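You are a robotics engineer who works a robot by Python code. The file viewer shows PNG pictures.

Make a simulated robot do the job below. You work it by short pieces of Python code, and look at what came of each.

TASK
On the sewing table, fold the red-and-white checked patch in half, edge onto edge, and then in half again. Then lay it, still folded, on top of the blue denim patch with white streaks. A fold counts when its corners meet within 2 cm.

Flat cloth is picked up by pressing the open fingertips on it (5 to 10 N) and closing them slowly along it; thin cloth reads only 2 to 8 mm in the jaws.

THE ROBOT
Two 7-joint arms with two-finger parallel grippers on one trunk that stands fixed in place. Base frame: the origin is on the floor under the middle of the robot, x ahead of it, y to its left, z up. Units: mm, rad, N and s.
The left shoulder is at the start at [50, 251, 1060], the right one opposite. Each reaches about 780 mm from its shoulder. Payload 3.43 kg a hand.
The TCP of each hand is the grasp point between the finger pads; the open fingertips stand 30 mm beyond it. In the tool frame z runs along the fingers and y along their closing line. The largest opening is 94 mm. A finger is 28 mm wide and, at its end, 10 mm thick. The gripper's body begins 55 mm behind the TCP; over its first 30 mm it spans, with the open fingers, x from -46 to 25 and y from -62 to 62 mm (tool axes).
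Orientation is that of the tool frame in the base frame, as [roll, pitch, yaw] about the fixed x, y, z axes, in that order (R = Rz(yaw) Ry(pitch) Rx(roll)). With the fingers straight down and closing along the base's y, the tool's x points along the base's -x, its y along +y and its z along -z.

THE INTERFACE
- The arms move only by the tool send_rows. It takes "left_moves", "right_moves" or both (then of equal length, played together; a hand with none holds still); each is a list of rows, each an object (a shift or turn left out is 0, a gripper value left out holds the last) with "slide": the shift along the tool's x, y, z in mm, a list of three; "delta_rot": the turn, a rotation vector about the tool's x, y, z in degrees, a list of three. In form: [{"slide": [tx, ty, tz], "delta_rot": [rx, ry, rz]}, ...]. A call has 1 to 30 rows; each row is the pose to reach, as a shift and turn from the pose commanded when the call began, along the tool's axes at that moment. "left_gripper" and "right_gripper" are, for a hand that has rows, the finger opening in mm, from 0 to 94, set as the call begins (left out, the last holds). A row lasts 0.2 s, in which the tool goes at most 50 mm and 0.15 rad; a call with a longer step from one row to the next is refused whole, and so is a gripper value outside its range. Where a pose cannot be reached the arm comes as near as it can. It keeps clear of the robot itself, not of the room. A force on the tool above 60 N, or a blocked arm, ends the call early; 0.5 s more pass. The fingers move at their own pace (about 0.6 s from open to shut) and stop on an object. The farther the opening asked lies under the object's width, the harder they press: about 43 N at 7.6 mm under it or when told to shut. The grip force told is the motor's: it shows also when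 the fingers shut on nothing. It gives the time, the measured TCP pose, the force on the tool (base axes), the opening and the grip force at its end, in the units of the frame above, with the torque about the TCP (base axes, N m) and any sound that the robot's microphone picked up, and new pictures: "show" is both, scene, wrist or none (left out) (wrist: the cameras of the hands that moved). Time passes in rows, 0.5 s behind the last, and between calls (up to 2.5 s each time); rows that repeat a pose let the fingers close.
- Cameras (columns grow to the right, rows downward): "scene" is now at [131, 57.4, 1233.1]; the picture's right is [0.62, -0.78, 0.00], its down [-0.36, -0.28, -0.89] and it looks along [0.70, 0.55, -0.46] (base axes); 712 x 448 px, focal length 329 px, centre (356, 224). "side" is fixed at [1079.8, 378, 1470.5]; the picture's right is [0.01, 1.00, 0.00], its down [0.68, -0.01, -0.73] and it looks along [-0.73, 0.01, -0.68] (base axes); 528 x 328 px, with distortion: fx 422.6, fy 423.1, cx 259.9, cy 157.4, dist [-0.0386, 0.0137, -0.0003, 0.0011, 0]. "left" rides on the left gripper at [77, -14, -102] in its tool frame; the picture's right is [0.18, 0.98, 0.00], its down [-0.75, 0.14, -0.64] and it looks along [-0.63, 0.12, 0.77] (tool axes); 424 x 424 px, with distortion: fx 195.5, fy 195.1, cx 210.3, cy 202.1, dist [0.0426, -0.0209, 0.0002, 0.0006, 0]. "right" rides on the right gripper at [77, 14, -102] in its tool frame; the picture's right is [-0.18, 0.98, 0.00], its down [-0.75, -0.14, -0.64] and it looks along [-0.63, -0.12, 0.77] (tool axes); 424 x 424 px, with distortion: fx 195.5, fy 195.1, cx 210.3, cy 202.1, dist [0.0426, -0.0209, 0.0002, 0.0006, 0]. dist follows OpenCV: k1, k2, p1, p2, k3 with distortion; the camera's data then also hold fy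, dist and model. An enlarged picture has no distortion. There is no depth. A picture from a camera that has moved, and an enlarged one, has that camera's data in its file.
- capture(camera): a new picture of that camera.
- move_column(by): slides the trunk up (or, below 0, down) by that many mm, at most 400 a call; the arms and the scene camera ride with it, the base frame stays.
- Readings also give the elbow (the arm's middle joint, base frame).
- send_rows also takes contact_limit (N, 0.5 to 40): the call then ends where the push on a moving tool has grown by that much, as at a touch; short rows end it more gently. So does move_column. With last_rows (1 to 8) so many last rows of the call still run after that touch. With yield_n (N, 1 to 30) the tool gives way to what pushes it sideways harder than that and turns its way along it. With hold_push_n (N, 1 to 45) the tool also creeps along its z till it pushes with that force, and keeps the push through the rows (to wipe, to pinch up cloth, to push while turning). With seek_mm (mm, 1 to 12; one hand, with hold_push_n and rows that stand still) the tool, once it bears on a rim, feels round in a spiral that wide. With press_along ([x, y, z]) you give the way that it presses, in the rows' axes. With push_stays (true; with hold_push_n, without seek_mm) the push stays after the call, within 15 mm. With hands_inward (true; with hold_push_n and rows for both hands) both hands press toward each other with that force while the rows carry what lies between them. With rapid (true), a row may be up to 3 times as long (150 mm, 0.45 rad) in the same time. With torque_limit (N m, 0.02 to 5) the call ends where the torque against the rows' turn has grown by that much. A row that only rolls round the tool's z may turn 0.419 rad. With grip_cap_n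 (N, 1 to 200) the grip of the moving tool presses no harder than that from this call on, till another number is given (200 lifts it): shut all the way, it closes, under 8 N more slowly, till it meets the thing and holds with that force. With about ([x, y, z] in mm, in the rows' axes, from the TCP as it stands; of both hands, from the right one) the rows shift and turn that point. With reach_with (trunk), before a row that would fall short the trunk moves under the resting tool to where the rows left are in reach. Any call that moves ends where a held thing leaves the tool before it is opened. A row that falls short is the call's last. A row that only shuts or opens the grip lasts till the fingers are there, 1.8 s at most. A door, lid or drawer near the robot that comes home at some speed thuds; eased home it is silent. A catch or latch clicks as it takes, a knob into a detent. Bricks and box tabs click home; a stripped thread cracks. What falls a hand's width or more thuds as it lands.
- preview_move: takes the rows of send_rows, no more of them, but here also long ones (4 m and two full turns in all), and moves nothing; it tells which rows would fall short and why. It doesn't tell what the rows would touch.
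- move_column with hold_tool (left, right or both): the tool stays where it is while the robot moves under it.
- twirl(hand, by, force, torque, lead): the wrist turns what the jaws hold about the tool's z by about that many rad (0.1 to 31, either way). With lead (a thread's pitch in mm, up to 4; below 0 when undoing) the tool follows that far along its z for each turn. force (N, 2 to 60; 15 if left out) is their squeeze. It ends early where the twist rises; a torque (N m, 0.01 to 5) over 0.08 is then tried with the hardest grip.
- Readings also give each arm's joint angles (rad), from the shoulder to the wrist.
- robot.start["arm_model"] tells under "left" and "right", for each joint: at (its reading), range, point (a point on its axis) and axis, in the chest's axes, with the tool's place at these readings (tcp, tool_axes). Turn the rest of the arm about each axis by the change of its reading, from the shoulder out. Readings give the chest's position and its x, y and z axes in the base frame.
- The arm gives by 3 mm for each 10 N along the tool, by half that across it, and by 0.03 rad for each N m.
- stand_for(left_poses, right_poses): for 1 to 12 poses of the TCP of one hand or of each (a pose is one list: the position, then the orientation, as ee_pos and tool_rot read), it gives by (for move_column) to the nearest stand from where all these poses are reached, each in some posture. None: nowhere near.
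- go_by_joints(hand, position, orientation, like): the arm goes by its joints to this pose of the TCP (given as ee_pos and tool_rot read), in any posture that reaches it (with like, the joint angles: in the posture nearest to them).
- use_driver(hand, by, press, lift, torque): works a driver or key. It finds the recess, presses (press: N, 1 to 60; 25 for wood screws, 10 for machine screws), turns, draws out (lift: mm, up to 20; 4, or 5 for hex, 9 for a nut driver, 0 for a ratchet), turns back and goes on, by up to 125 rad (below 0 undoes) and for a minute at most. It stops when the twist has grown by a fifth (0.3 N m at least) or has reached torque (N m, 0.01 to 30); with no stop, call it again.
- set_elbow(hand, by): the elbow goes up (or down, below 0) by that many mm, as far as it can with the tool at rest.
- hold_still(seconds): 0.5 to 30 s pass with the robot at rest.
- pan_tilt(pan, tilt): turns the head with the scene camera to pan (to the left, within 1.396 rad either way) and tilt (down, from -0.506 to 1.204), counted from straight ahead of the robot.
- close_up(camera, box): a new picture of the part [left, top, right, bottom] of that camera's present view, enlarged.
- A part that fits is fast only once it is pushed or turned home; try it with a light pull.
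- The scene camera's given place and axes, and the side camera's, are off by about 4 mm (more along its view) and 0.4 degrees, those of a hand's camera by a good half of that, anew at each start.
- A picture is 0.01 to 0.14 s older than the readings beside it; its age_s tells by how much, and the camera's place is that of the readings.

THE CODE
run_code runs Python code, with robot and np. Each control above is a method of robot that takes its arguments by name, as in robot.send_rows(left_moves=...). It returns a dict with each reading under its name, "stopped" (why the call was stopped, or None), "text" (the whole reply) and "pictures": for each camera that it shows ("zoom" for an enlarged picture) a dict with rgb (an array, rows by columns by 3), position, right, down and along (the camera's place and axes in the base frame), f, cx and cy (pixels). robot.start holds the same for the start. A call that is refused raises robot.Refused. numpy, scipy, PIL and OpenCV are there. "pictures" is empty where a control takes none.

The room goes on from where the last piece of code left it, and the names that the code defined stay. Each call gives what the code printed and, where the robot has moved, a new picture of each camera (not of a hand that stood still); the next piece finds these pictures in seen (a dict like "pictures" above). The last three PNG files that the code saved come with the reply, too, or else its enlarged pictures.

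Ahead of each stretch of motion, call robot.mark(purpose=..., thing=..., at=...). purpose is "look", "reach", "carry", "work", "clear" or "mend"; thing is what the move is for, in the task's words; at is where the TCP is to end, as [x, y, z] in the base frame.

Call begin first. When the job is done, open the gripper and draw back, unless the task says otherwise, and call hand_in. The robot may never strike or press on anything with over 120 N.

Request:
begin()

```text
The code runs in /workdir/runs/start0.
time: 0.0
left_ee_pos: [309.2, 369.7, 1025.1]
left_tool_rot: [-3.14, -0.001, -3.141]
left_force: [0.7, -0.4, 0.6]
left_torque: [0.01, 0.02, 0.02]
left_finger_gap: 94.0
left_gripper_force: 0.1
left_joint angles: [0.023, 1.976, 0.332, 2.107, 2.098, -1.644, 0.623]
left_elbow: [64.6, 520.7, 1182.8]
right_ee_pos: [468.2, 11.2, 997.4]
right_tool_rot: [3.141, -0.001, 3.141]
right_force: [-0.2, -0.2, 0.4]
right_torque: [0.03, -0.03, -0.01]
right_finger_gap: 93.9
right_gripper_force: 0.1
right_joint angles: [1.567, -0.035, -1.091, 1.18, 1.372, -2.011, 1.169]
right_elbow: [345.8, -222.7, 1067.9]
trunk travel left (down, up): [-275.0, 157.0]
chest position: [-0.7, -0.4, 1060.2]
chest axes: [[1.0, 0.0002, 0.0], [-0.0002, 1.0, 0.0], [0.0, 0.0, 1.0]]
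head pan, tilt: [0.67, 0.475]
at 0 s; pictures: scene, right, left, side
```

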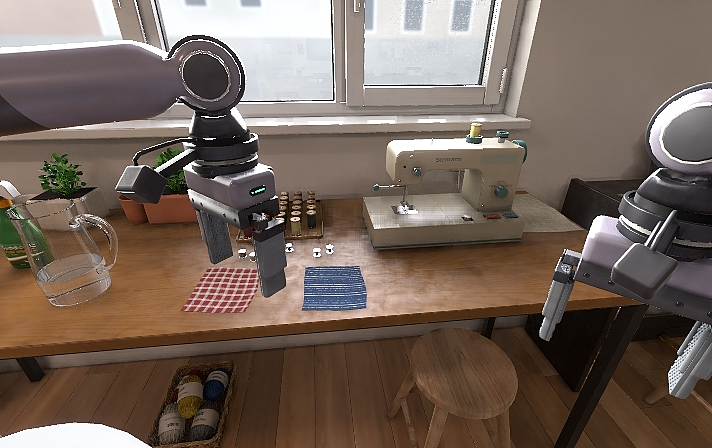

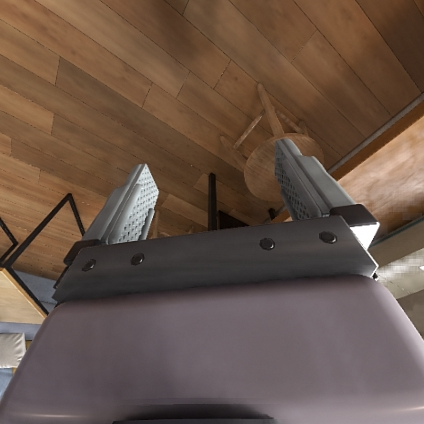

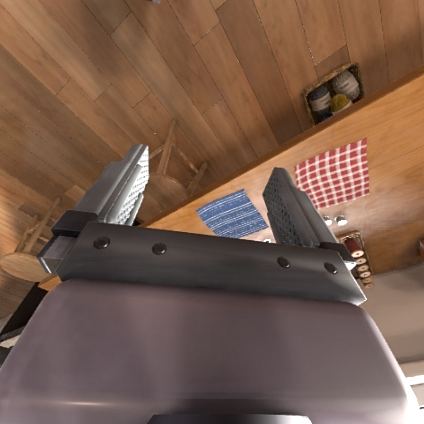

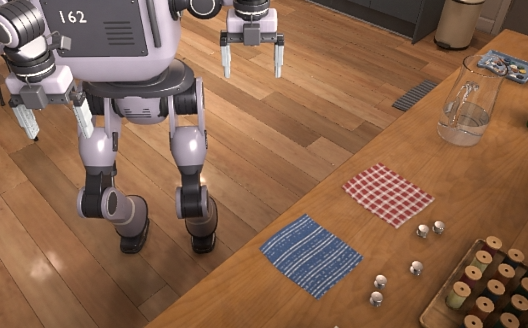

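```python
import json
from PIL import Image
print(robot.start.keys())
for k,v in robot.start['pictures'].items():
    print(k,{a:(b if a!='rgb' else b.shape) for a,b in v.items()})
print(robot.start['arm_model'])
a=robot.close_up(camera='scene',box=[160,230,400,340])
print(a['text'])
Image.fromarray(a['pictures']['zoom']['rgb']).save('a.png')
b=robot.close_up(camera='side',box=[240,140,460,320])
print(b['text'])
Image.fromarray(b['pictures']['zoom']['rgb']).save('b.png')
c=robot.close_up(camera='left',box=[180,110,400,270])
Image.fromarray(c['pictures']['zoom']['rgb']).save('c.png')
for q in (a,b,c): print({a:(b if a!='rgb' else b.shape) for a,b in q['pictures']['zoom'].items()})
```

```text
dict_keys(['stopped', 'text', 'time', 'left_ee_pos', 'left_tool_rot', 'left_force', 'left_torque', 'left_finger_gap', 'left_gripper_force', 'left_joint angles', 'left_elbow', 'right_ee_pos', 'right_tool_rot', 'right_force', 'right_torque', 'right_finger_gap', 'right_gripper_force', 'right_joint angles', 'right_elbow', 'trunk travel left (down, up)', 'chest position', 'chest axes', 'head pan, tilt', 'pictures', 'arm_model'])
scene {'position': array([ 131. ,   57.4, 1233.1]), 'right': array([ 0.6207, -0.784 ,  0.    ]), 'down': array([-0.3587, -0.284 , -0.8892]), 'along': array([ 0.6971,  0.552 , -0.4575]), 'f': 328.6, 'cx': 356.0, 'cy': 224.0, 'age_s': 0.069, 'rgb': (448, 712, 3)}
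right {'position': array([ 388.9,   25.2, 1098.5]), 'right': array([1.827e-01, 9.832e-01, 8.000e-04]), 'down': array([ 0.7533, -0.1404,  0.6424]), 'along': array([ 0.6317, -0.1168, -0.7664]), 'f': 195.5, 'cx': 210.3, 'cy': 202.1, 'fy': 195.1, 'dist': array([ 0.0426, -0.0209,  0.0002,  0.0006,  0.    ]), 'model': 'radial', 'age_s': 0.098, 'rgb': (424, 424, 3)}
left {'position': array([ 232.4,  354.2, 1127.4]), 'right': array([-1.862e-01,  9.825e-01, -9.000e-04]), 'down': array([0.7522, 0.1432, 0.6432]), 'along': array([ 0.6321,  0.1191, -0.7656]), 'f': 195.5, 'cx': 210.3, 'cy': 202.1, 'fy': 195.1, 'dist': array([ 0.0426, -0.0209,  0.0002,  0.0006,  0.    ]), 'model': 'radial', 'age_s': 0.074, 'rgb': (424, 424, 3)}
side {'position': array([1079.8,  378. , 1470.5]), 'right': array([0.0086, 1.    , 0.    ]), 'down': array([ 0.6792, -0.0059, -0.7339]), 'along': array([-0.7339,  0.0063, -0.6792]), 'f': 422.6, 'cx': 259.9, 'cy': 157.4, 'fy': 423.1, 'dist': array([-0.0386,  0.0137, -0.0003,  0.0011,  0.    ]), 'model': 'radial', 'age_s': 0.08, 'rgb': (328, 528, 3)}
{'left': {'at': [0.02286, 1.97641, 0.33109, 2.10661, 2.09858, -1.64462, 0.62238], 'range': [[-1.15192, 2.96706], [-0.40143, 2.56563], [-2.56563, 2.56563], [0.03491, 2.51327], [-2.86234, 2.86234], [-2.00713, 2.00713], [-3.00197, 3.00197]], 'point': [[50.0, 186.7, 0.0], [50.0, 251.1, 0.0], [49.2, 333.2, 35.2], [66.1, 522.0, 123.8], [150.3, 483.1, 140.6], [309.3, 369.7, 155.1], [309.3, 369.7, 100.1]], 'axis': [[0.0, -1.0, 0.0], [0.9997, 0.0, 0.0228], [0.009, -0.9189, -0.3944], [0.3448, 0.3731, -0.8614], [-0.8117, 0.5794, -0.0739], [-0.581, -0.8139, -0.0004], [-0.0004, -0.0002, 1.0]], 'slides': [False, False, False, False, False, False, False], 'tcp': [309.4, 369.7, -34.9], 'tool_axes': [[-1.0, -0.0024, -0.0004], [-0.0024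, 1.0, 0.0002], [0.0004, 0.0002, -1.0]]}, 'right': {'at': [1.56696, -0.03578, -1.09118, 1.17967, 1.37113, -2.0101, 1.16955], 'range': [[-1.15192, 2.96706], [-0.40143, 2.56563], [-2.56563, 2.56563], [0.03491, 2.51327], [-2.86234, 2.86234], [-2.00713, 2.00713], [-3.00197, 3.00197]], 'point': [[50.0, -186.7, 0.0], [50.0, -251.1, 0.0], [139.2, -248.0, -0.3], [346.8, -222.8, 8.1], [398.1, -152.1, 43.7], [467.3, 11.1, 126.9], [467.3, 11.1, 71.9]], 'axis': [[0.0, -1.0, 0.0], [-0.0039, 0.0, -1.0], [0.9994, 0.0357, -0.0039], [0.0199, -0.4611, 0.8871], [0.3534, 0.8333, 0.4252], [0.9206, -0.3905, 0.0], [0.0, -0.0001, -1.0]], 'slides': [False, False, False, False, False, False, False], 'tcp': [467.3, 11.1, -63.1], 'tool_axes': [[-1.0, 0.0, 0.0], [0.0, 1.0, -0.0001], [0.0, -0.0001, -1.0]]}}
2.97 times; it has an f, cx and cy of its own
1.81 times; it has an f, cx and cy of its own
{'position': array([ 131. ,   57.4, 1233.1]), 'right': array([ 0.6207, -0.784 ,  0.    ]), 'down': array([-0.3587, -0.284 , -0.8892]), 'along': array([ 0.6971,  0.552 , -0.4575]), 'f': 974.7, 'cx': 581.5, 'cy': 43.0, 'age_s': 0.069, 'rgb': (448, 712, 3)}
{'position': array([1079.8,  378. , 1470.5]), 'right': array([0.0086, 1.    , 0.    ]), 'down': array([ 0.6792, -0.0059, -0.7339]), 'along': array([-0.7339,  0.0063, -0.6792]), 'f': 763.3, 'cx': 99.3, 'cy': 31.5, 'age_s': 0.08, 'rgb': (328, 528, 3)}
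{'position': array([ 232.4,  354.2, 1127.4]), 'right': array([-1.862e-01,  9.825e-01, -9.000e-04]), 'down': array([0.7522, 0.1432, 0.6432]), 'along': array([ 0.6321,  0.1191, -0.7656]), 'f': 384.4, 'cx': 59.4, 'cy': 235.3, 'age_s': 0.074, 'rgb': (424, 424, 3)}
at 0 s; pictures: a.png, b.png, c.png
```

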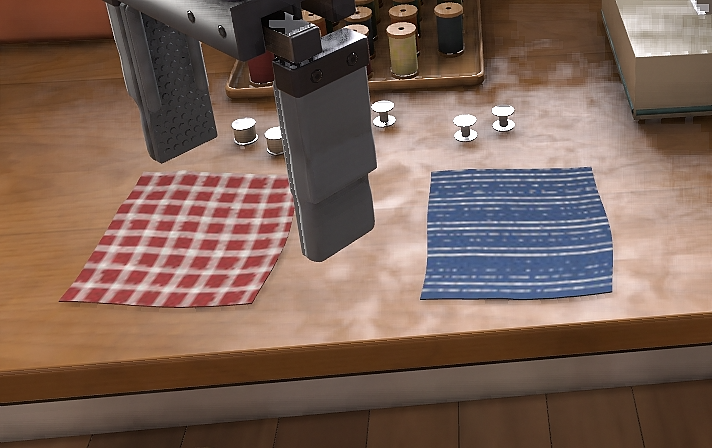

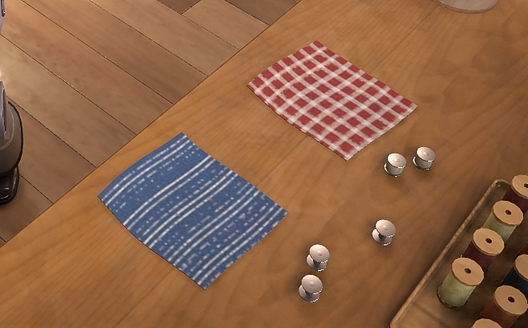

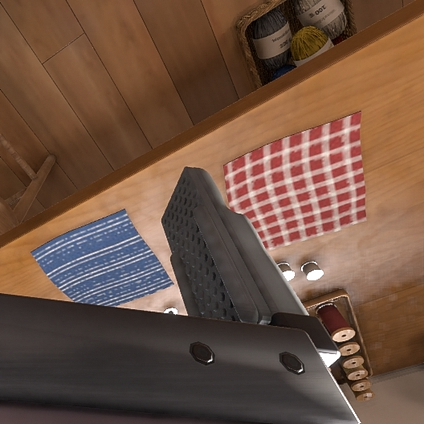

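```python
import cv2
from scipy.spatial.transform import Rotation as Rot
def ray(cam,uv):
    u,v=uv
    fy=cam.get('fy',cam['f'])
    if 'dist' in cam and cam['dist'] is not None:
        K=np.array([[cam['f'],0,cam['cx']],[0,fy,cam['cy']],[0,0,1.]])
        x,y=cv2.undistortPoints(np.array([[[u,v]]],float),K,np.array(cam['dist'],float))[0,0]
    else:
        x,y=(u-cam['cx'])/cam['f'],(v-cam['cy'])/fy
    d=np.array(cam['along'])+x*np.array(cam['right'])+y*np.array(cam['down'])
    return np.array(cam['position'],float),d/np.linalg.norm(d)
def tri(obs):
    A=np.zeros((3,3));b=np.zeros(3)
    rs=[ray(c,uv) for c,uv in obs]
    for p,d in rs:
        M=np.eye(3)-np.outer(d,d);A+=M;b+=M@p
    X=np.linalg.solve(A,b)
    return X,[round(float(np.linalg.norm(np.cross(X-p,d))),1) for p,d in rs]
def onz(cam,uv,z):
    p,d=ray(cam,uv);return p+d*(z-p[2])/d[2]
def proj(cam,X):
    X=np.atleast_2d(X)-np.array(cam['position'])
    c=np.stack([X@cam['right'],X@cam['down'],X@cam['along']],1)
    K=np.array([[cam['f'],0,cam['cx']],[0,cam.get('fy',cam['f']),cam['cy']],[0,0,1.]])
    dist=np.array(cam['dist'],float) if 'dist' in cam else np.zeros(5)
    return cv2.projectPoints(c,np.zeros(3),np.zeros(3),K,dist)[0][:,0]
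ca,cb,cc=[q['pictures']['zoom'] for q in (a,b,c)]
np.set_printoptions(precision=1,suppress=True)
pts={'A':[(ca,(59,301)),(cb,(317,40)),(cc,(361,111))],
'B':[(ca,(251,304)),(cb,(247,85)),(cc,(224,164))],
'C':[(cb,(347,160)),(cc,(268,250))],
'D':[(ca,(142,172)),(cb,(418,106)),(cc,(366,222))],
'bA':[(ca,(420,299)),(cb,(181,132)),(cc,(125,208))],
'bB':[(ca,(612,292)),(cb,(98,197)),(cc,(31,252))],
'bC':[(ca,(591,167)),(cb,(205,289))],
'bD':[(ca,(431,171)),(cb,(288,212)),(cc,(173,284))]}
P={}
for k,o in pts.items():
    P[k],r=tri(o);print(k,P[k],r)
for i,j in ['AB','BC','CD','DA','AC','BD']:
    print(i,j,np.linalg.norm(P[i]-P[j]),np.linalg.norm(P['b'+i]-P['b'+j]))
```

```text
A [322.5 682.4 750.3] [3.7, 1.1, 4.2]
B [405.4 573.7 750. ] [2.7, 1.0, 3.0]
C [518.9 682.8 746.6] [7.2, 7.2]
D [445.  782.2 752.5] [4.9, 0.4, 5.0]
bA [483.  482.3 751. ] [2.6, 0.1, 2.6]
bB [575.9 380.6 749.8] [2.9, 0.4, 2.9]
bC [688.3 488.7 749.5] [0.5, 0.5]
bD [598.3 589.9 752. ] [2.7, 0.6, 2.8]
A B 136.70841596996092 137.67314931905847
B C 157.49846735281335 155.93062629256806
C D 123.98526890503197 135.41367912761723
D A 158.08531405238324 157.70568647800303
A C 196.4303389273318 205.34983276950095
B D 212.3059883123015 210.4688426793739
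at 0 s; pictures: none, as the robot has not moved
```

```python
def topdown(cam,x0,x1,y0,y1,z=751,s=2.5):
    # picture: up = +x, left=+y
    H=int((x1-x0)*s);W=int((y1-y0)*s)
    xs=x1-(np.arange(H)+.5)/s; ys=y1-(np.arange(W)+.5)/s
    X,Y=np.meshgrid(xs,ys,indexing='ij')
    uv=proj(cam,np.stack([X.ravel(),Y.ravel(),np.full(X.size,z)],1)).reshape(H,W,2).astype(np.float32)
    im=cv2.remap(cam['rgb'],uv[...,0],uv[...,1],cv2.INTER_CUBIC)
    im=im.copy()
    for x in range(int(np.ceil(x0/50))*50,int(x1)+1,50):
        r=int((x1-x)*s);cv2.line(im,(0,r),(12,r),(255,255,0),1);cv2.putText(im,str(x),(14,r+4),0,0.4,(255,255,0),1)
        for y in range(int(np.ceil(y0/50))*50,int(y1)+1,50):
            cv2.drawMarker(im,(int((y1-y)*s),r),(0,255,0),cv2.MARKER_CROSS,5,1)
    for y in range(int(np.ceil(y0/50))*50,int(y1)+1,50):
        c_=int((y1-y)*s);cv2.putText(im,str(y),(c_-12,12),0,0.4,(255,255,0),1)
    return im
z1=robot.close_up(camera='side',box=[330,150,450,240])['pictures']['zoom']
z2=robot.close_up(camera='left',box=[280,125,385,230])['pictures']['zoom']
z3=robot.close_up(camera='scene',box=[170,250,290,325])['pictures']['zoom']
Image.fromarray(np.hstack([topdown(z,290,560,540,810,s=2.2) for z in (z1,z2,z3)])).save('a.png')
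Image.fromarray(topdown(robot.start['pictures']['side'],150,850,250,1100,s=1.2)).save('b.png')
Image.fromarray(z1['rgb']).resize((1056,656),Image.LANCZOS).save('c.png')
```

```text
at 0 s; pictures: a.png, b.png, c.png
```

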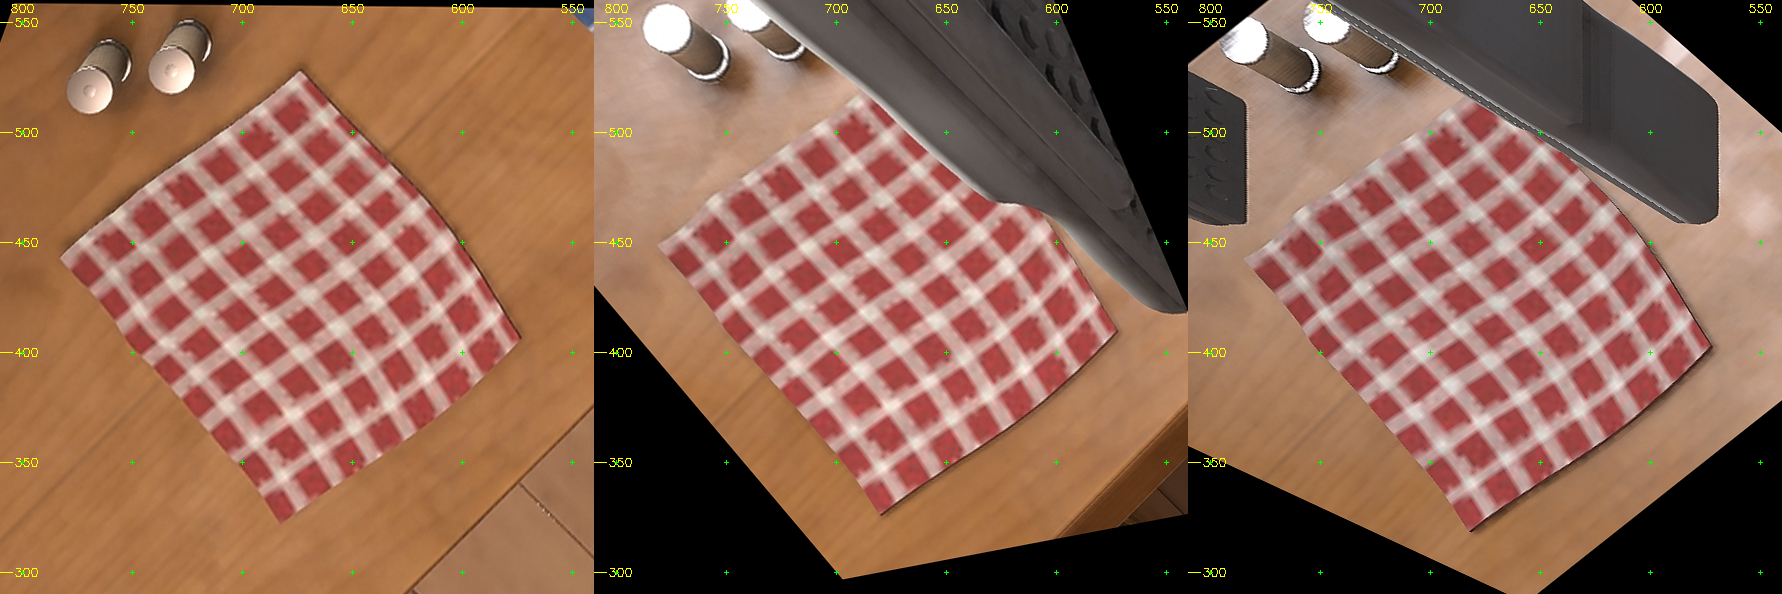

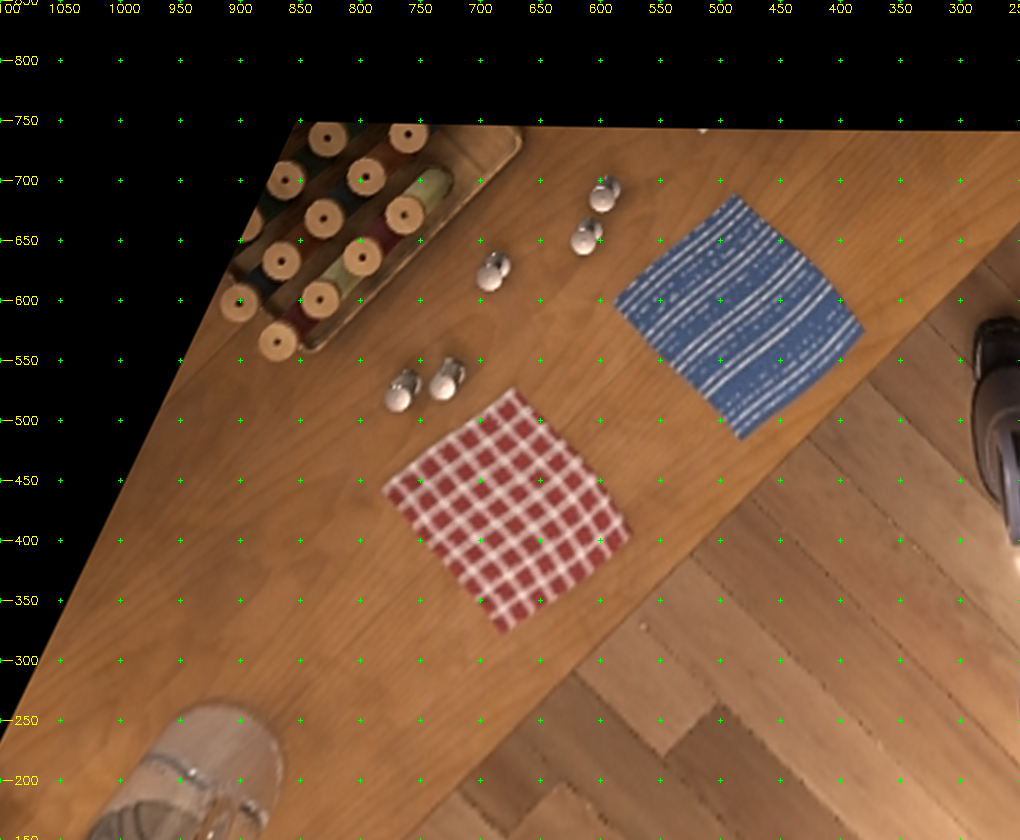

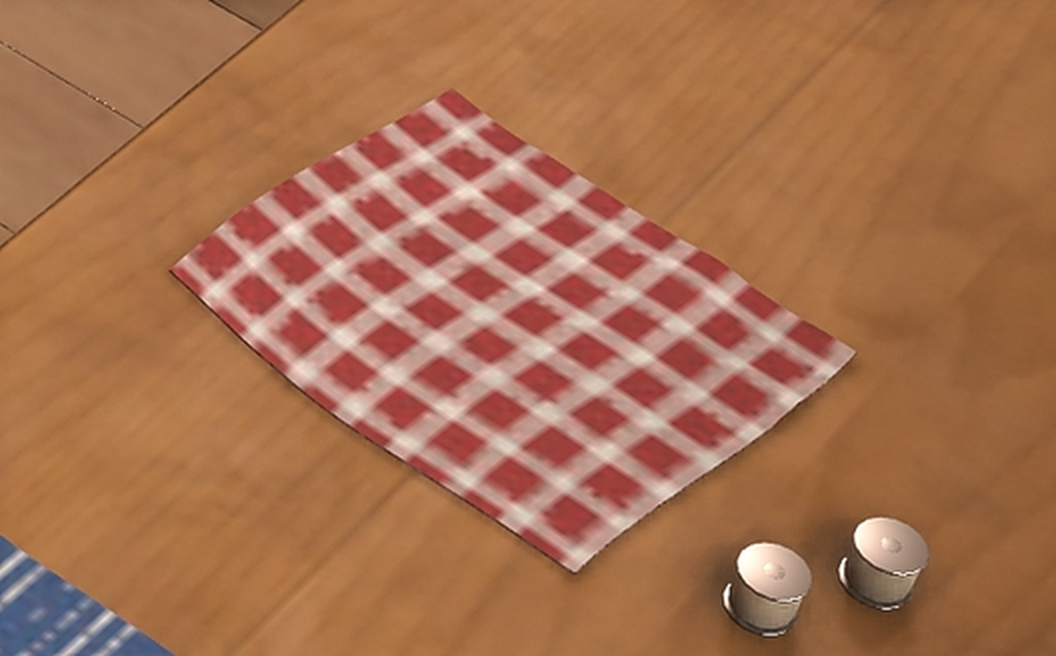

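```python
from scipy.optimize import least_squares
A0,B0,C0,D0=[np.array(p,float) for p in [(323.5,681.5),(406,573),(527,673),(444,782)]]
O=(A0+B0+C0+D0)/4
U=(C0+D0-A0-B0);U/=np.linalg.norm(U);V=np.array([-U[1],U[0]])
U3=np.r_[U,0];V3=np.r_[V,0];Z3=np.array([0,0,1.])
print(O,U*100,np.degrees(np.arctan2(U[1],U[0])))
def W(u,v,z): return np.r_[O+u*U+v*V,z]
def uv(p): p=np.array(p)[:2]-O; return np.array([p@U,p@V])
for n,p in zip('ABCD',(A0,B0,C0,D0)): print(n,uv(p))
for n in ('bA','bB','bC','bD'): print(n,uv(P[n]))
print('bobbins',uv((533,722)),uv((526,760)),'shoulder',uv((50,251)))
R1=np.stack([V3,U3,-Z3],1)   # closing along u
R2=np.stack([-U3,V3,-Z3],1)  # closing along v
def tilt(R,out=0,left=0):
    # fingers point outward (+u) by out deg, toward +v by left deg
    return Rot.from_rotvec(U3*np.radians(left)).as_matrix()@Rot.from_rotvec(-V3*np.radians(out)).as_matrix()@R
print(tilt(R1,20)[:,2]@U3*100,tilt(R1,0,20)[:,2]@V3*100,np.linalg.det(R1),np.linalg.det(R2))
def tcp(tip,R): return np.array(tip)-30*R[:,2]
def pose6(tip,R): return list(map(float,np.r_[tcp(tip,R),Rot.from_matrix(R).as_euler('xyz')]))
M=robot.start['arm_model']['left']
def fk(q):
    R=np.eye(3);t=np.zeros(3);pts=[]
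    for i in range(7):
        ax=np.array(M['axis'][i]);p=np.array(M['point'][i]);pts.append(R@p+t)
        Ri=Rot.from_rotvec(ax/np.linalg.norm(ax)*(q[i]-M['at'][i])).as_matrix()
        t=t+R@(p-Ri@p);R=R@Ri
    return R@np.array(M['tcp'])+t,R@np.array(M['tool_axes']).T,pts
for e in (0.035,0.2,0.3,0.4,0.5,0.6,0.8):
    q=np.array(M['at']);q[3]=e;print(e,np.linalg.norm(fk(q)[2][5]-fk(q)[2][1]))
for name,tip,R in [('g1',W(-62,0,750),R1),('r1 10',W(50,0,755),tilt(R1,10)),('r1 15',W(63,0,755),tilt(R1,15)),('r1 20',W(70,0,755),tilt(R1,20)),('far',W(62,0,750),R1),('far5',W(62,0,750),tilt(R1,5)),('g2',W(24,53,750),R2),('g2 8',W(24,53,750),tilt(R2,8)),('g2 12',W(24,53,750),tilt(R2,12)),('c',W(0,53,750),R2)]:
    w=tip-220*R[:,2]
    print(name,np.linalg.norm(w[:2]-[50,251]).round(),robot.stand_for(left_poses=[pose6(tip,R)])['text'])
```

```text
[425.1 677.4] [76.9 63.9] 39.700398455828285
A [-75.6  68.1]
B [-81.4 -68.1]
C [ 75.6 -68.4]
D [81.4 68.4]
bA [ -80.1 -187.1]
bB [ -73.6 -324.6]
bC [  81.9 -313.3]
bD [  77.4 -178. ]
bobbins [111.5 -34.6] [130.4  -0.9] shoulder [-561.   -88.4]
34.202014332566854 34.20201433256686 0.9999999999999999 0.9999999999999999
0.035 586.1798573156121
0.2 586.641762039427
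0.3 584.9791490592372
0.4 581.8547918905252
0.5 577.2765062726621
0.6 571.2557452769463
0.8 554.9506171256976
g1 507.0 by: -100.0
r1 10 580.0 by: None
r1 15 574.0 by: None
r1 20 563.0 by: None
far 629.0 by: None
far5 610.0 by: None
g2 602.0 by: None
g2 8 572.0 by: None
g2 12 557.0 by: -100.0
c 579.0 by: None
at 0 s; pictures: scene, side
```

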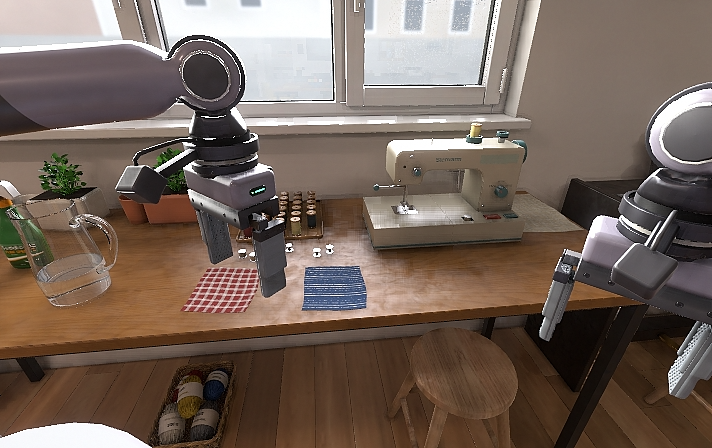

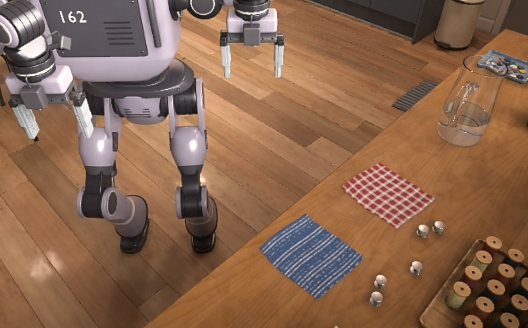

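```python
def Rof(e): return Rot.from_euler('xyz',e).as_matrix()
st=robot.start
cmd={'p':np.array(st['left_ee_pos'],float),'R':Rof(st['left_tool_rot'])}
def rows_of(poses,p0=None,R0=None):
    p0=cmd['p'] if p0 is None else p0; R0=cmd['R'] if R0 is None else R0
    return [{'slide':[float(x) for x in R0.T@(p-p0)],'delta_rot':[float(x) for x in np.degrees(Rot.from_matrix(R0.T@R).as_rotvec())]} for p,R in poses]
for o in (20,22,24,26,30):
    R=tilt(R1,o);tip=W(70,0,755);w=tip-220*R[:,2]
    print(o,np.linalg.norm(w[:2]-[50,251]).round(),robot.stand_for(left_poses=[pose6(tip,R)])['text'])
# reach at the present trunk height: wrist level with the shoulder
for uu in (-10,0,5,10,15,20,25):
    tip=W(uu,0,840);w=tip-220*R1[:,2]
    r=robot.preview_move(left_moves=rows_of([(tcp(W(-62,0,850),R1),R1),(tcp(tip,R1),R1)]))
    print(uu,np.linalg.norm(w[:2]-[50,251]).round(),r['text'])
```

```text
20 563.0 by: None
22 556.0 by: -100.0
24 549.0 by: -100.0
26 542.0 by: -100.0
30 528.0 by: -100.0
-10 558.0 every row is in reach
0 568.0 every row is in reach
5 573.0 every row is in reach
10 578.0 every row is in reach
15 583.0 left hand would fall short: row 2 (row 2: joint 1 at its end (1 is at the shoulder); short by 7.0 mm and 0.0 rad; another posture of the arm reaches the last pose; with reach_with the robot looks for a place from which the rows are in reach)
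20 588.0 left hand would fall short: row 2 (row 2: joint 1 at its end (1 is at the shoulder); short by 11.0 mm and 0.0 rad; another posture of the arm reaches the last pose; with reach_with the robot looks for a place from which the rows are in reach)
25 593.0 left hand would fall short: row 2 (row 2: joint 1 at its end (1 is at the shoulder); short by 18.0 mm and 0.0 rad; no clear posture reaches the last pose from here; it does with the tool turned by [0.175, -0.209, 0.0] rad about the base axes; with reach_with the robot looks for a place from which the rows are in reach)
at 0 s; pictures: scene, side
```

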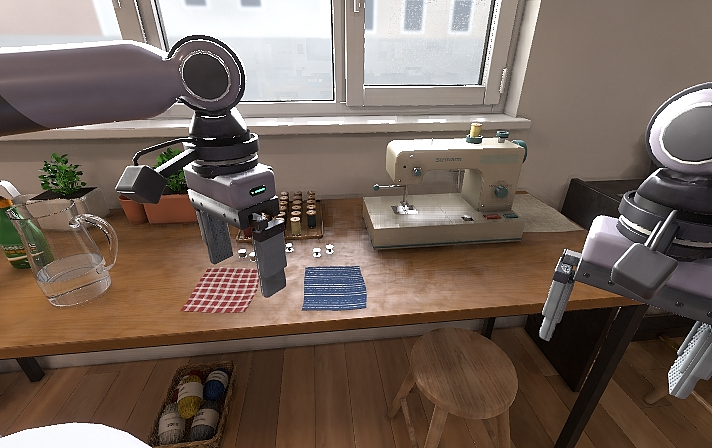

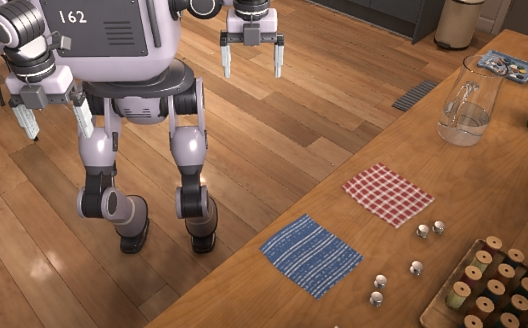

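```python
from scipy.spatial.transform import Slerp
def topuv(cam,u0,u1,v0,v1,z=751,s=3,grid=20):
    H=int((u1-u0)*s);Wd=int((v1-v0)*s)
    us=u1-(np.arange(H)+.5)/s; vs=v1-(np.arange(Wd)+.5)/s
    Uu,Vv=np.meshgrid(us,vs,indexing='ij')
    XY=O+Uu.ravel()[:,None]*U+Vv.ravel()[:,None]*V
    q=proj(cam,np.c_[XY,np.full(len(XY),z)]).reshape(H,Wd,2).astype(np.float32)
    im=cv2.remap(cam['rgb'],q[...,0],q[...,1],cv2.INTER_CUBIC).copy()
    for x in range(int(np.ceil(u0/grid))*grid,int(u1)+1,grid):
        r=int((u1-x)*s);cv2.putText(im,str(x),(2,r+4),0,0.4,(255,255,0),1)
        for y in range(int(np.ceil(v0/grid))*grid,int(v1)+1,grid):
            cv2.drawMarker(im,(int((v1-y)*s),r),(0,255,0),cv2.MARKER_CROSS,5,1)
    for y in range(int(np.ceil(v0/grid))*grid,int(v1)+1,grid):
        cv2.putText(im,str(y),(int((v1-y)*s)-10,12),0,0.4,(255,255,0),1)
    return im
def zoom(camera,cam,pts,m=6):
    q=proj(cam,np.array(pts));h,w=cam['rgb'].shape[:2]
    box=[max(0,q[:,0].min()-m),max(0,q[:,1].min()-m),min(w,q[:,0].max()+m),min(h,q[:,1].max()+m)]
    return robot.close_up(camera=camera,box=[int(x) for x in box])['pictures']['zoom']
def report(r):
    global last
    last=r
    R=Rof(r['left_tool_rot']);tip=np.array(r['left_ee_pos'])+30*R[:,2]
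    print('stopped',r['stopped'],'| tip uv',uv(tip),'z %.1f'%tip[2],'| F',r['left_force'],'T',r['left_torque'],'| gap',r['left_finger_gap'],'grip',r['left_gripper_force'],'| q',r['left_joint angles'],'elbow',r['left_elbow'],'chest',r.get('chest position'))
def sync(r):
    cmd['p']=np.array(r['left_ee_pos'],float);cmd['R']=Rof(r['left_tool_rot'])
def go(poses,**kw):
    r=robot.send_rows(left_moves=rows_of(poses),**kw)
    if r['stopped'] or 'hold_push_n' in kw: sync(r)
    else: cmd['p'],cmd['R']=poses[-1]
    report(r);return r
def path(way,Rend,n,ease=True,Rfrac=1.0):
    # smooth Bezier from the commanded pose through control points (TCP)
    ctrl=np.array([cmd['p']]+list(way));sl=Slerp([0,1],Rot.from_matrix([cmd['R'],Rend]));out=[]
    for i in range(1,n+1):
        t=i/n
        if ease: t=0.5*t+0.5*(3*t*t-2*t**3)
        c=ctrl.copy()
        while len(c)>1: c=c[:-1]*(1-t)+c[1:]*t
        out.append((c[0],sl(min(1,t/Rfrac)).as_matrix()))
    return out
hover=tcp(W(-62,0,785),R1)
robot.mark(purpose='reach',thing='red-and-white checked patch',at=[float(x) for x in tcp(W(-62,0,751),R1)])
r=robot.move_column(by=-95);sync(r);report(r)
ps=path([hover+[0,0,90],hover],R1,12)
pv=robot.preview_move(left_moves=rows_of(ps));print(pv['text'])
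if 'every row' in pv['text']:
    r=go(ps,left_gripper=34);print(r['text'])
```

```text
stopped None | tip uv [-285.3 -164. ] z 900.5 | F [0.1, -0.2, -0.9] T [0.01, -0.02, -0.03] | gap 94.0 grip 0.0 | q [0.021, 1.972, 0.332, 2.11, 2.094, -1.644, 0.625] elbow [67.5, 522.4, 1090.0] chest [0.6, 0.2, 967.0]
every row is in reach
stopped None | tip uv [-61.9   1.1] z 784.8 | F [-0.5, -0.7, -0.3] T [0.0, -0.05, 0.04] | gap 34.1 grip 0.0 | q [-0.485, 1.848, 0.274, 1.187, 1.881, -1.457, -1.175] elbow [107.7, 536.9, 1032.7] chest [0.8, -0.4, 963.7]
time: 4.6
left_ee_pos: [376.8, 638.5, 814.8]
left_tool_rot: [3.139, -0.004, 2.262]
left_force: [-0.5, -0.7, -0.3]
left_torque: [0.0, -0.05, 0.04]
left_finger_gap: 34.1
left_gripper_force: 0.0
left_joint angles: [-0.485, 1.848, 0.274, 1.187, 1.881, -1.457, -1.175]
left_elbow: [107.7, 536.9, 1032.7]
right_ee_pos: [467.9, 12.4, 901.1]
right_tool_rot: [3.141, -0.001, 3.141]
right_force: [0.7, -0.2, -0.7]
right_torque: [0.05, 0.01, 0.0]
right_finger_gap: 93.9
right_gripper_force: 0.1
right_joint angles: [1.569, -0.037, -1.089, 1.176, 1.37, -2.012, 1.168]
right_elbow: [346.0, -225.2, 971.5]
left joints allow a turn about the tool's z of: [1.745, -4.538]
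trunk travel left (down, up): [-180.0, 252.0]
chest position: [0.8, -0.4, 963.7]
chest axes: [[1.0, 0.0, -0.0001], [0.0, 1.0, 0.0], [0.0001, 0.0, 1.0]]
head pan, tilt: [0.67, 0.475]
at 5 s; pictures: scene, right, left, side
```

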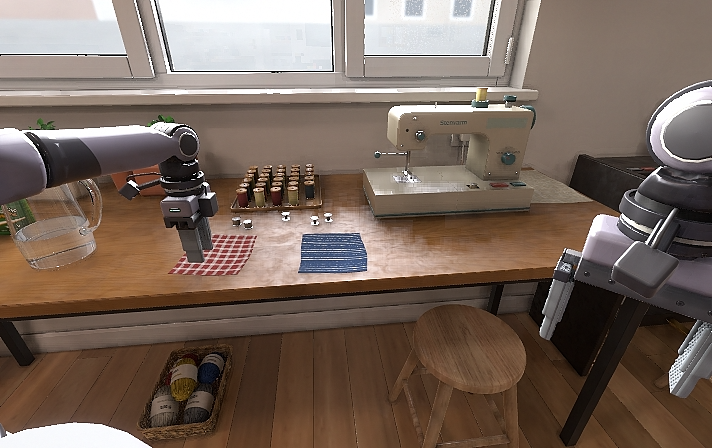

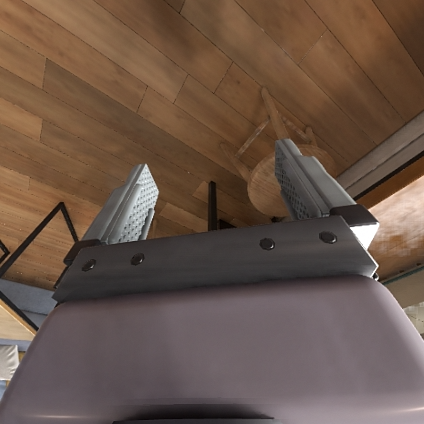

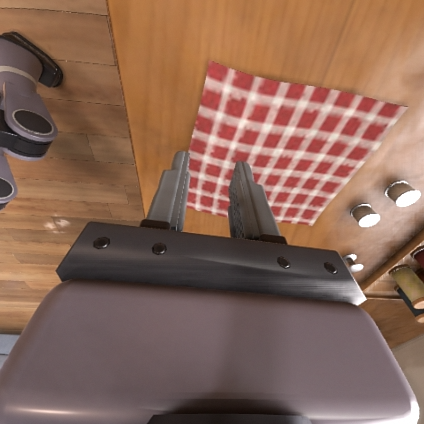

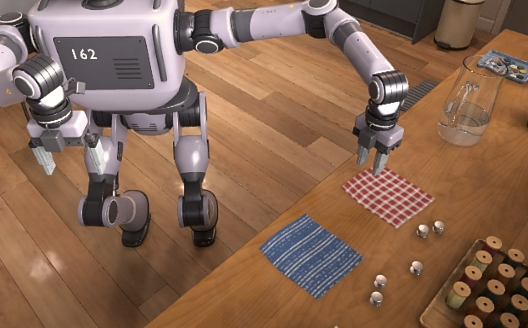

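```python
def views(u0=-110,u1=130,v0=-100,v1=100,z=751,s=3,cams=('left','side','scene')):
    ims=[];zs={}
    for n in cams:
        cam=robot.capture(camera=n)['pictures'][n]
        zc=zoom(n,cam,[W(u,v,z) for u in (u0,u1) for v in (v0,v1)],2)
        zs[n]=zc;ims.append(topuv(zc,u0,u1,v0,v1,z,s))
    Image.fromarray(np.hstack(ims)).save('a.png');return zs
zs=views()
zz=robot.close_up(camera='left',box=[150,110,290,250])['pictures']['zoom']
Image.fromarray(zz['rgb']).resize((848,848),Image.LANCZOS).save('b.png')
zz=robot.close_up(camera='scene',box=[155,215,275,290])['pictures']['zoom']
Image.fromarray(zz['rgb']).save('c.png')
```

```text
at 5 s; pictures: a.png, b.png, c.png
```

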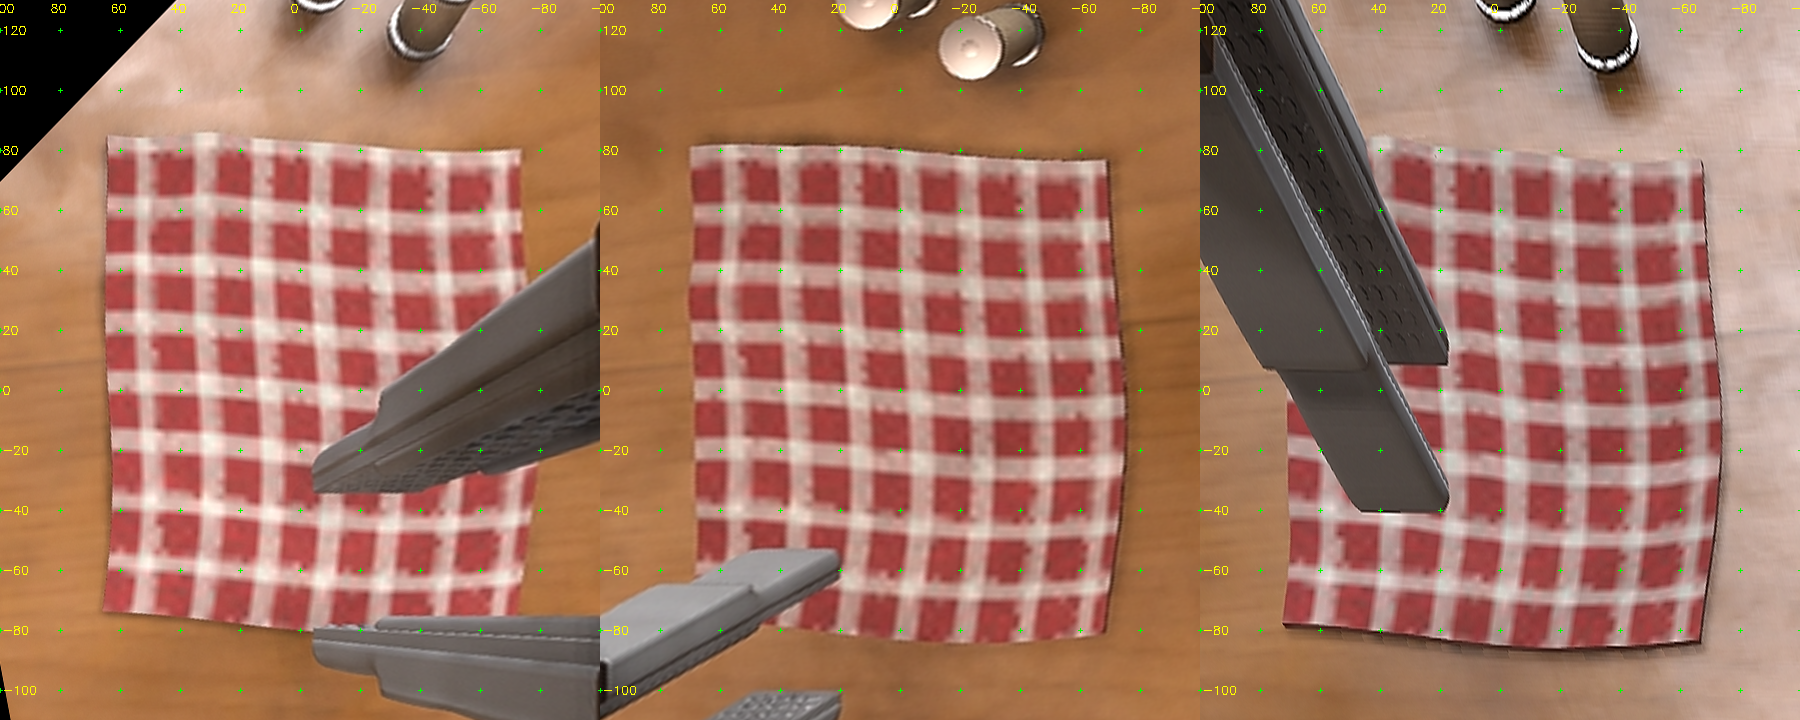

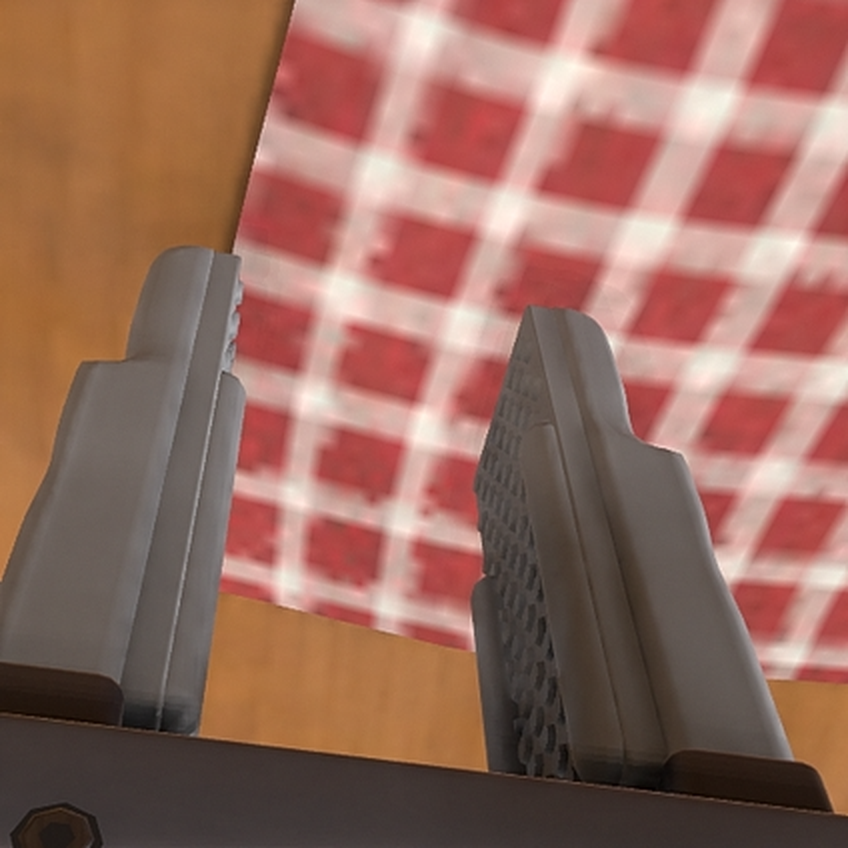

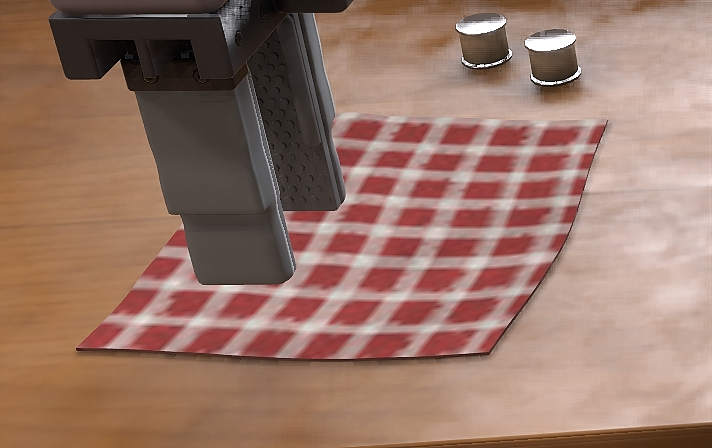

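```python
ps=[(tcp(W(-60.5,-1,z),R1),R1) for z in (772,762,757,754,751,748,746)]
r=go(ps,contact_limit=3);print(r['text'][:400])
r=go([(cmd['p'],cmd['R'])]*4,hold_push_n=7,push_stays=True);print(r['text'][:600])
def snap(lbox=[150,110,290,250],sbox=None,dbox=None,c=None,half=(110,100)):
    pts=[W(c[0]+a,c[1]+b,z) for a in (-half[0],half[0]) for b in (-half[1],half[1]) for z in (750,800)] if c is not None else [W(a,b,z) for a in (-100,100) for b in (-80,80) for z in (750,800)]
    out={}
    for n in ('side','scene'):
        cam=robot.capture(camera=n)['pictures'][n];out[n]=zoom(n,cam,pts,0)
    out['left']=robot.close_up(camera='left',box=lbox)['pictures']['zoom']
    Image.fromarray(out['left']['rgb']).resize((848,848),Image.LANCZOS).save('a.png')
    Image.fromarray(out['side']['rgb']).resize((1056,656),Image.LANCZOS).save('b.png')
    Image.fromarray(out['scene']['rgb']).resize((1068,672),Image.LANCZOS).save('c.png')
    return out
o=snap()
```

```text
stopped stopped in row 7 (left hand): the force on the tool changed by as much as was asked; the commanded pose now lies on the row's line, as far along as the tool got | tip uv [-61.4   0.8] z 751.4 | F [0.1, 0.9, 0.9] T [0.03, 0.05, -0.02] | gap 34.1 grip 0.2 | q [-0.59, 1.843, 0.283, 1.187, 1.904, -1.367, -1.178] elbow [114.1, 537.0, 1023.3] chest [0.8, -0.4, 963.6]
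time: 7.0
left_ee_pos: [377.4, 638.7, 781.4]
left_tool_rot: [3.141, -0.004, 2.264]
left_force: [0.1, 0.9, 0.9]
left_torque: [0.03, 0.05, -0.02]
left_finger_gap: 34.1
left_gripper_force: 0.2
left_joint angles: [-0.59, 1.843, 0.283, 1.187, 1.904, -1.367, -1.178]
left_elbow: [114.1, 537.0, 1023.3]
right_ee_pos: [467.8, 12.3, 901.0]
right_tool_rot: [3.141, -0.001, 3.141]
right_force: [-0.3, 0.2, -0.2]
stopped None | tip uv [-61.4   1.1] z 751.2 | F [0.0, 0.1, 7.8] T [-0.08, 0.13, -0.03] | gap 34.1 grip 0.2 | q [-0.595, 1.843, 0.284, 1.183, 1.908, -1.363, -1.182] elbow [114.7, 535.9, 1022.6] chest [0.1, -1.3, 962.2]
time: 8.0
left_ee_pos: [377.2, 638.9, 781.2]
left_tool_rot: [3.139, -0.002, 2.264]
left_force: [0.0, 0.1, 7.8]
left_mean force: [-0.57, 0.42, 5.31]
left_still pressing with: 7
left_torque: [-0.08, 0.13, -0.03]
left_finger_gap: 34.1
left_gripper_force: 0.2
left_joint angles: [-0.595, 1.843, 0.284, 1.183, 1.908, -1.363, -1.182]
left_elbow: [114.7, 535.9, 1022.6]
right_ee_pos: [467.6, 11.9, 901.2]
right_tool_rot: [3.141, -0.001, 3.141]
right_force: [-0.2, -0.3, 0.1]
right_mean force: [-0.06, 0.32, -0.03]
right_torque: [-0.01, 0.04, 0.01]
right_finger_gap: 93.9
right_gripper_force: 0.0
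right_joint
at 8 s; pictures: scene, left, side, a.png, b.png, c.png
```

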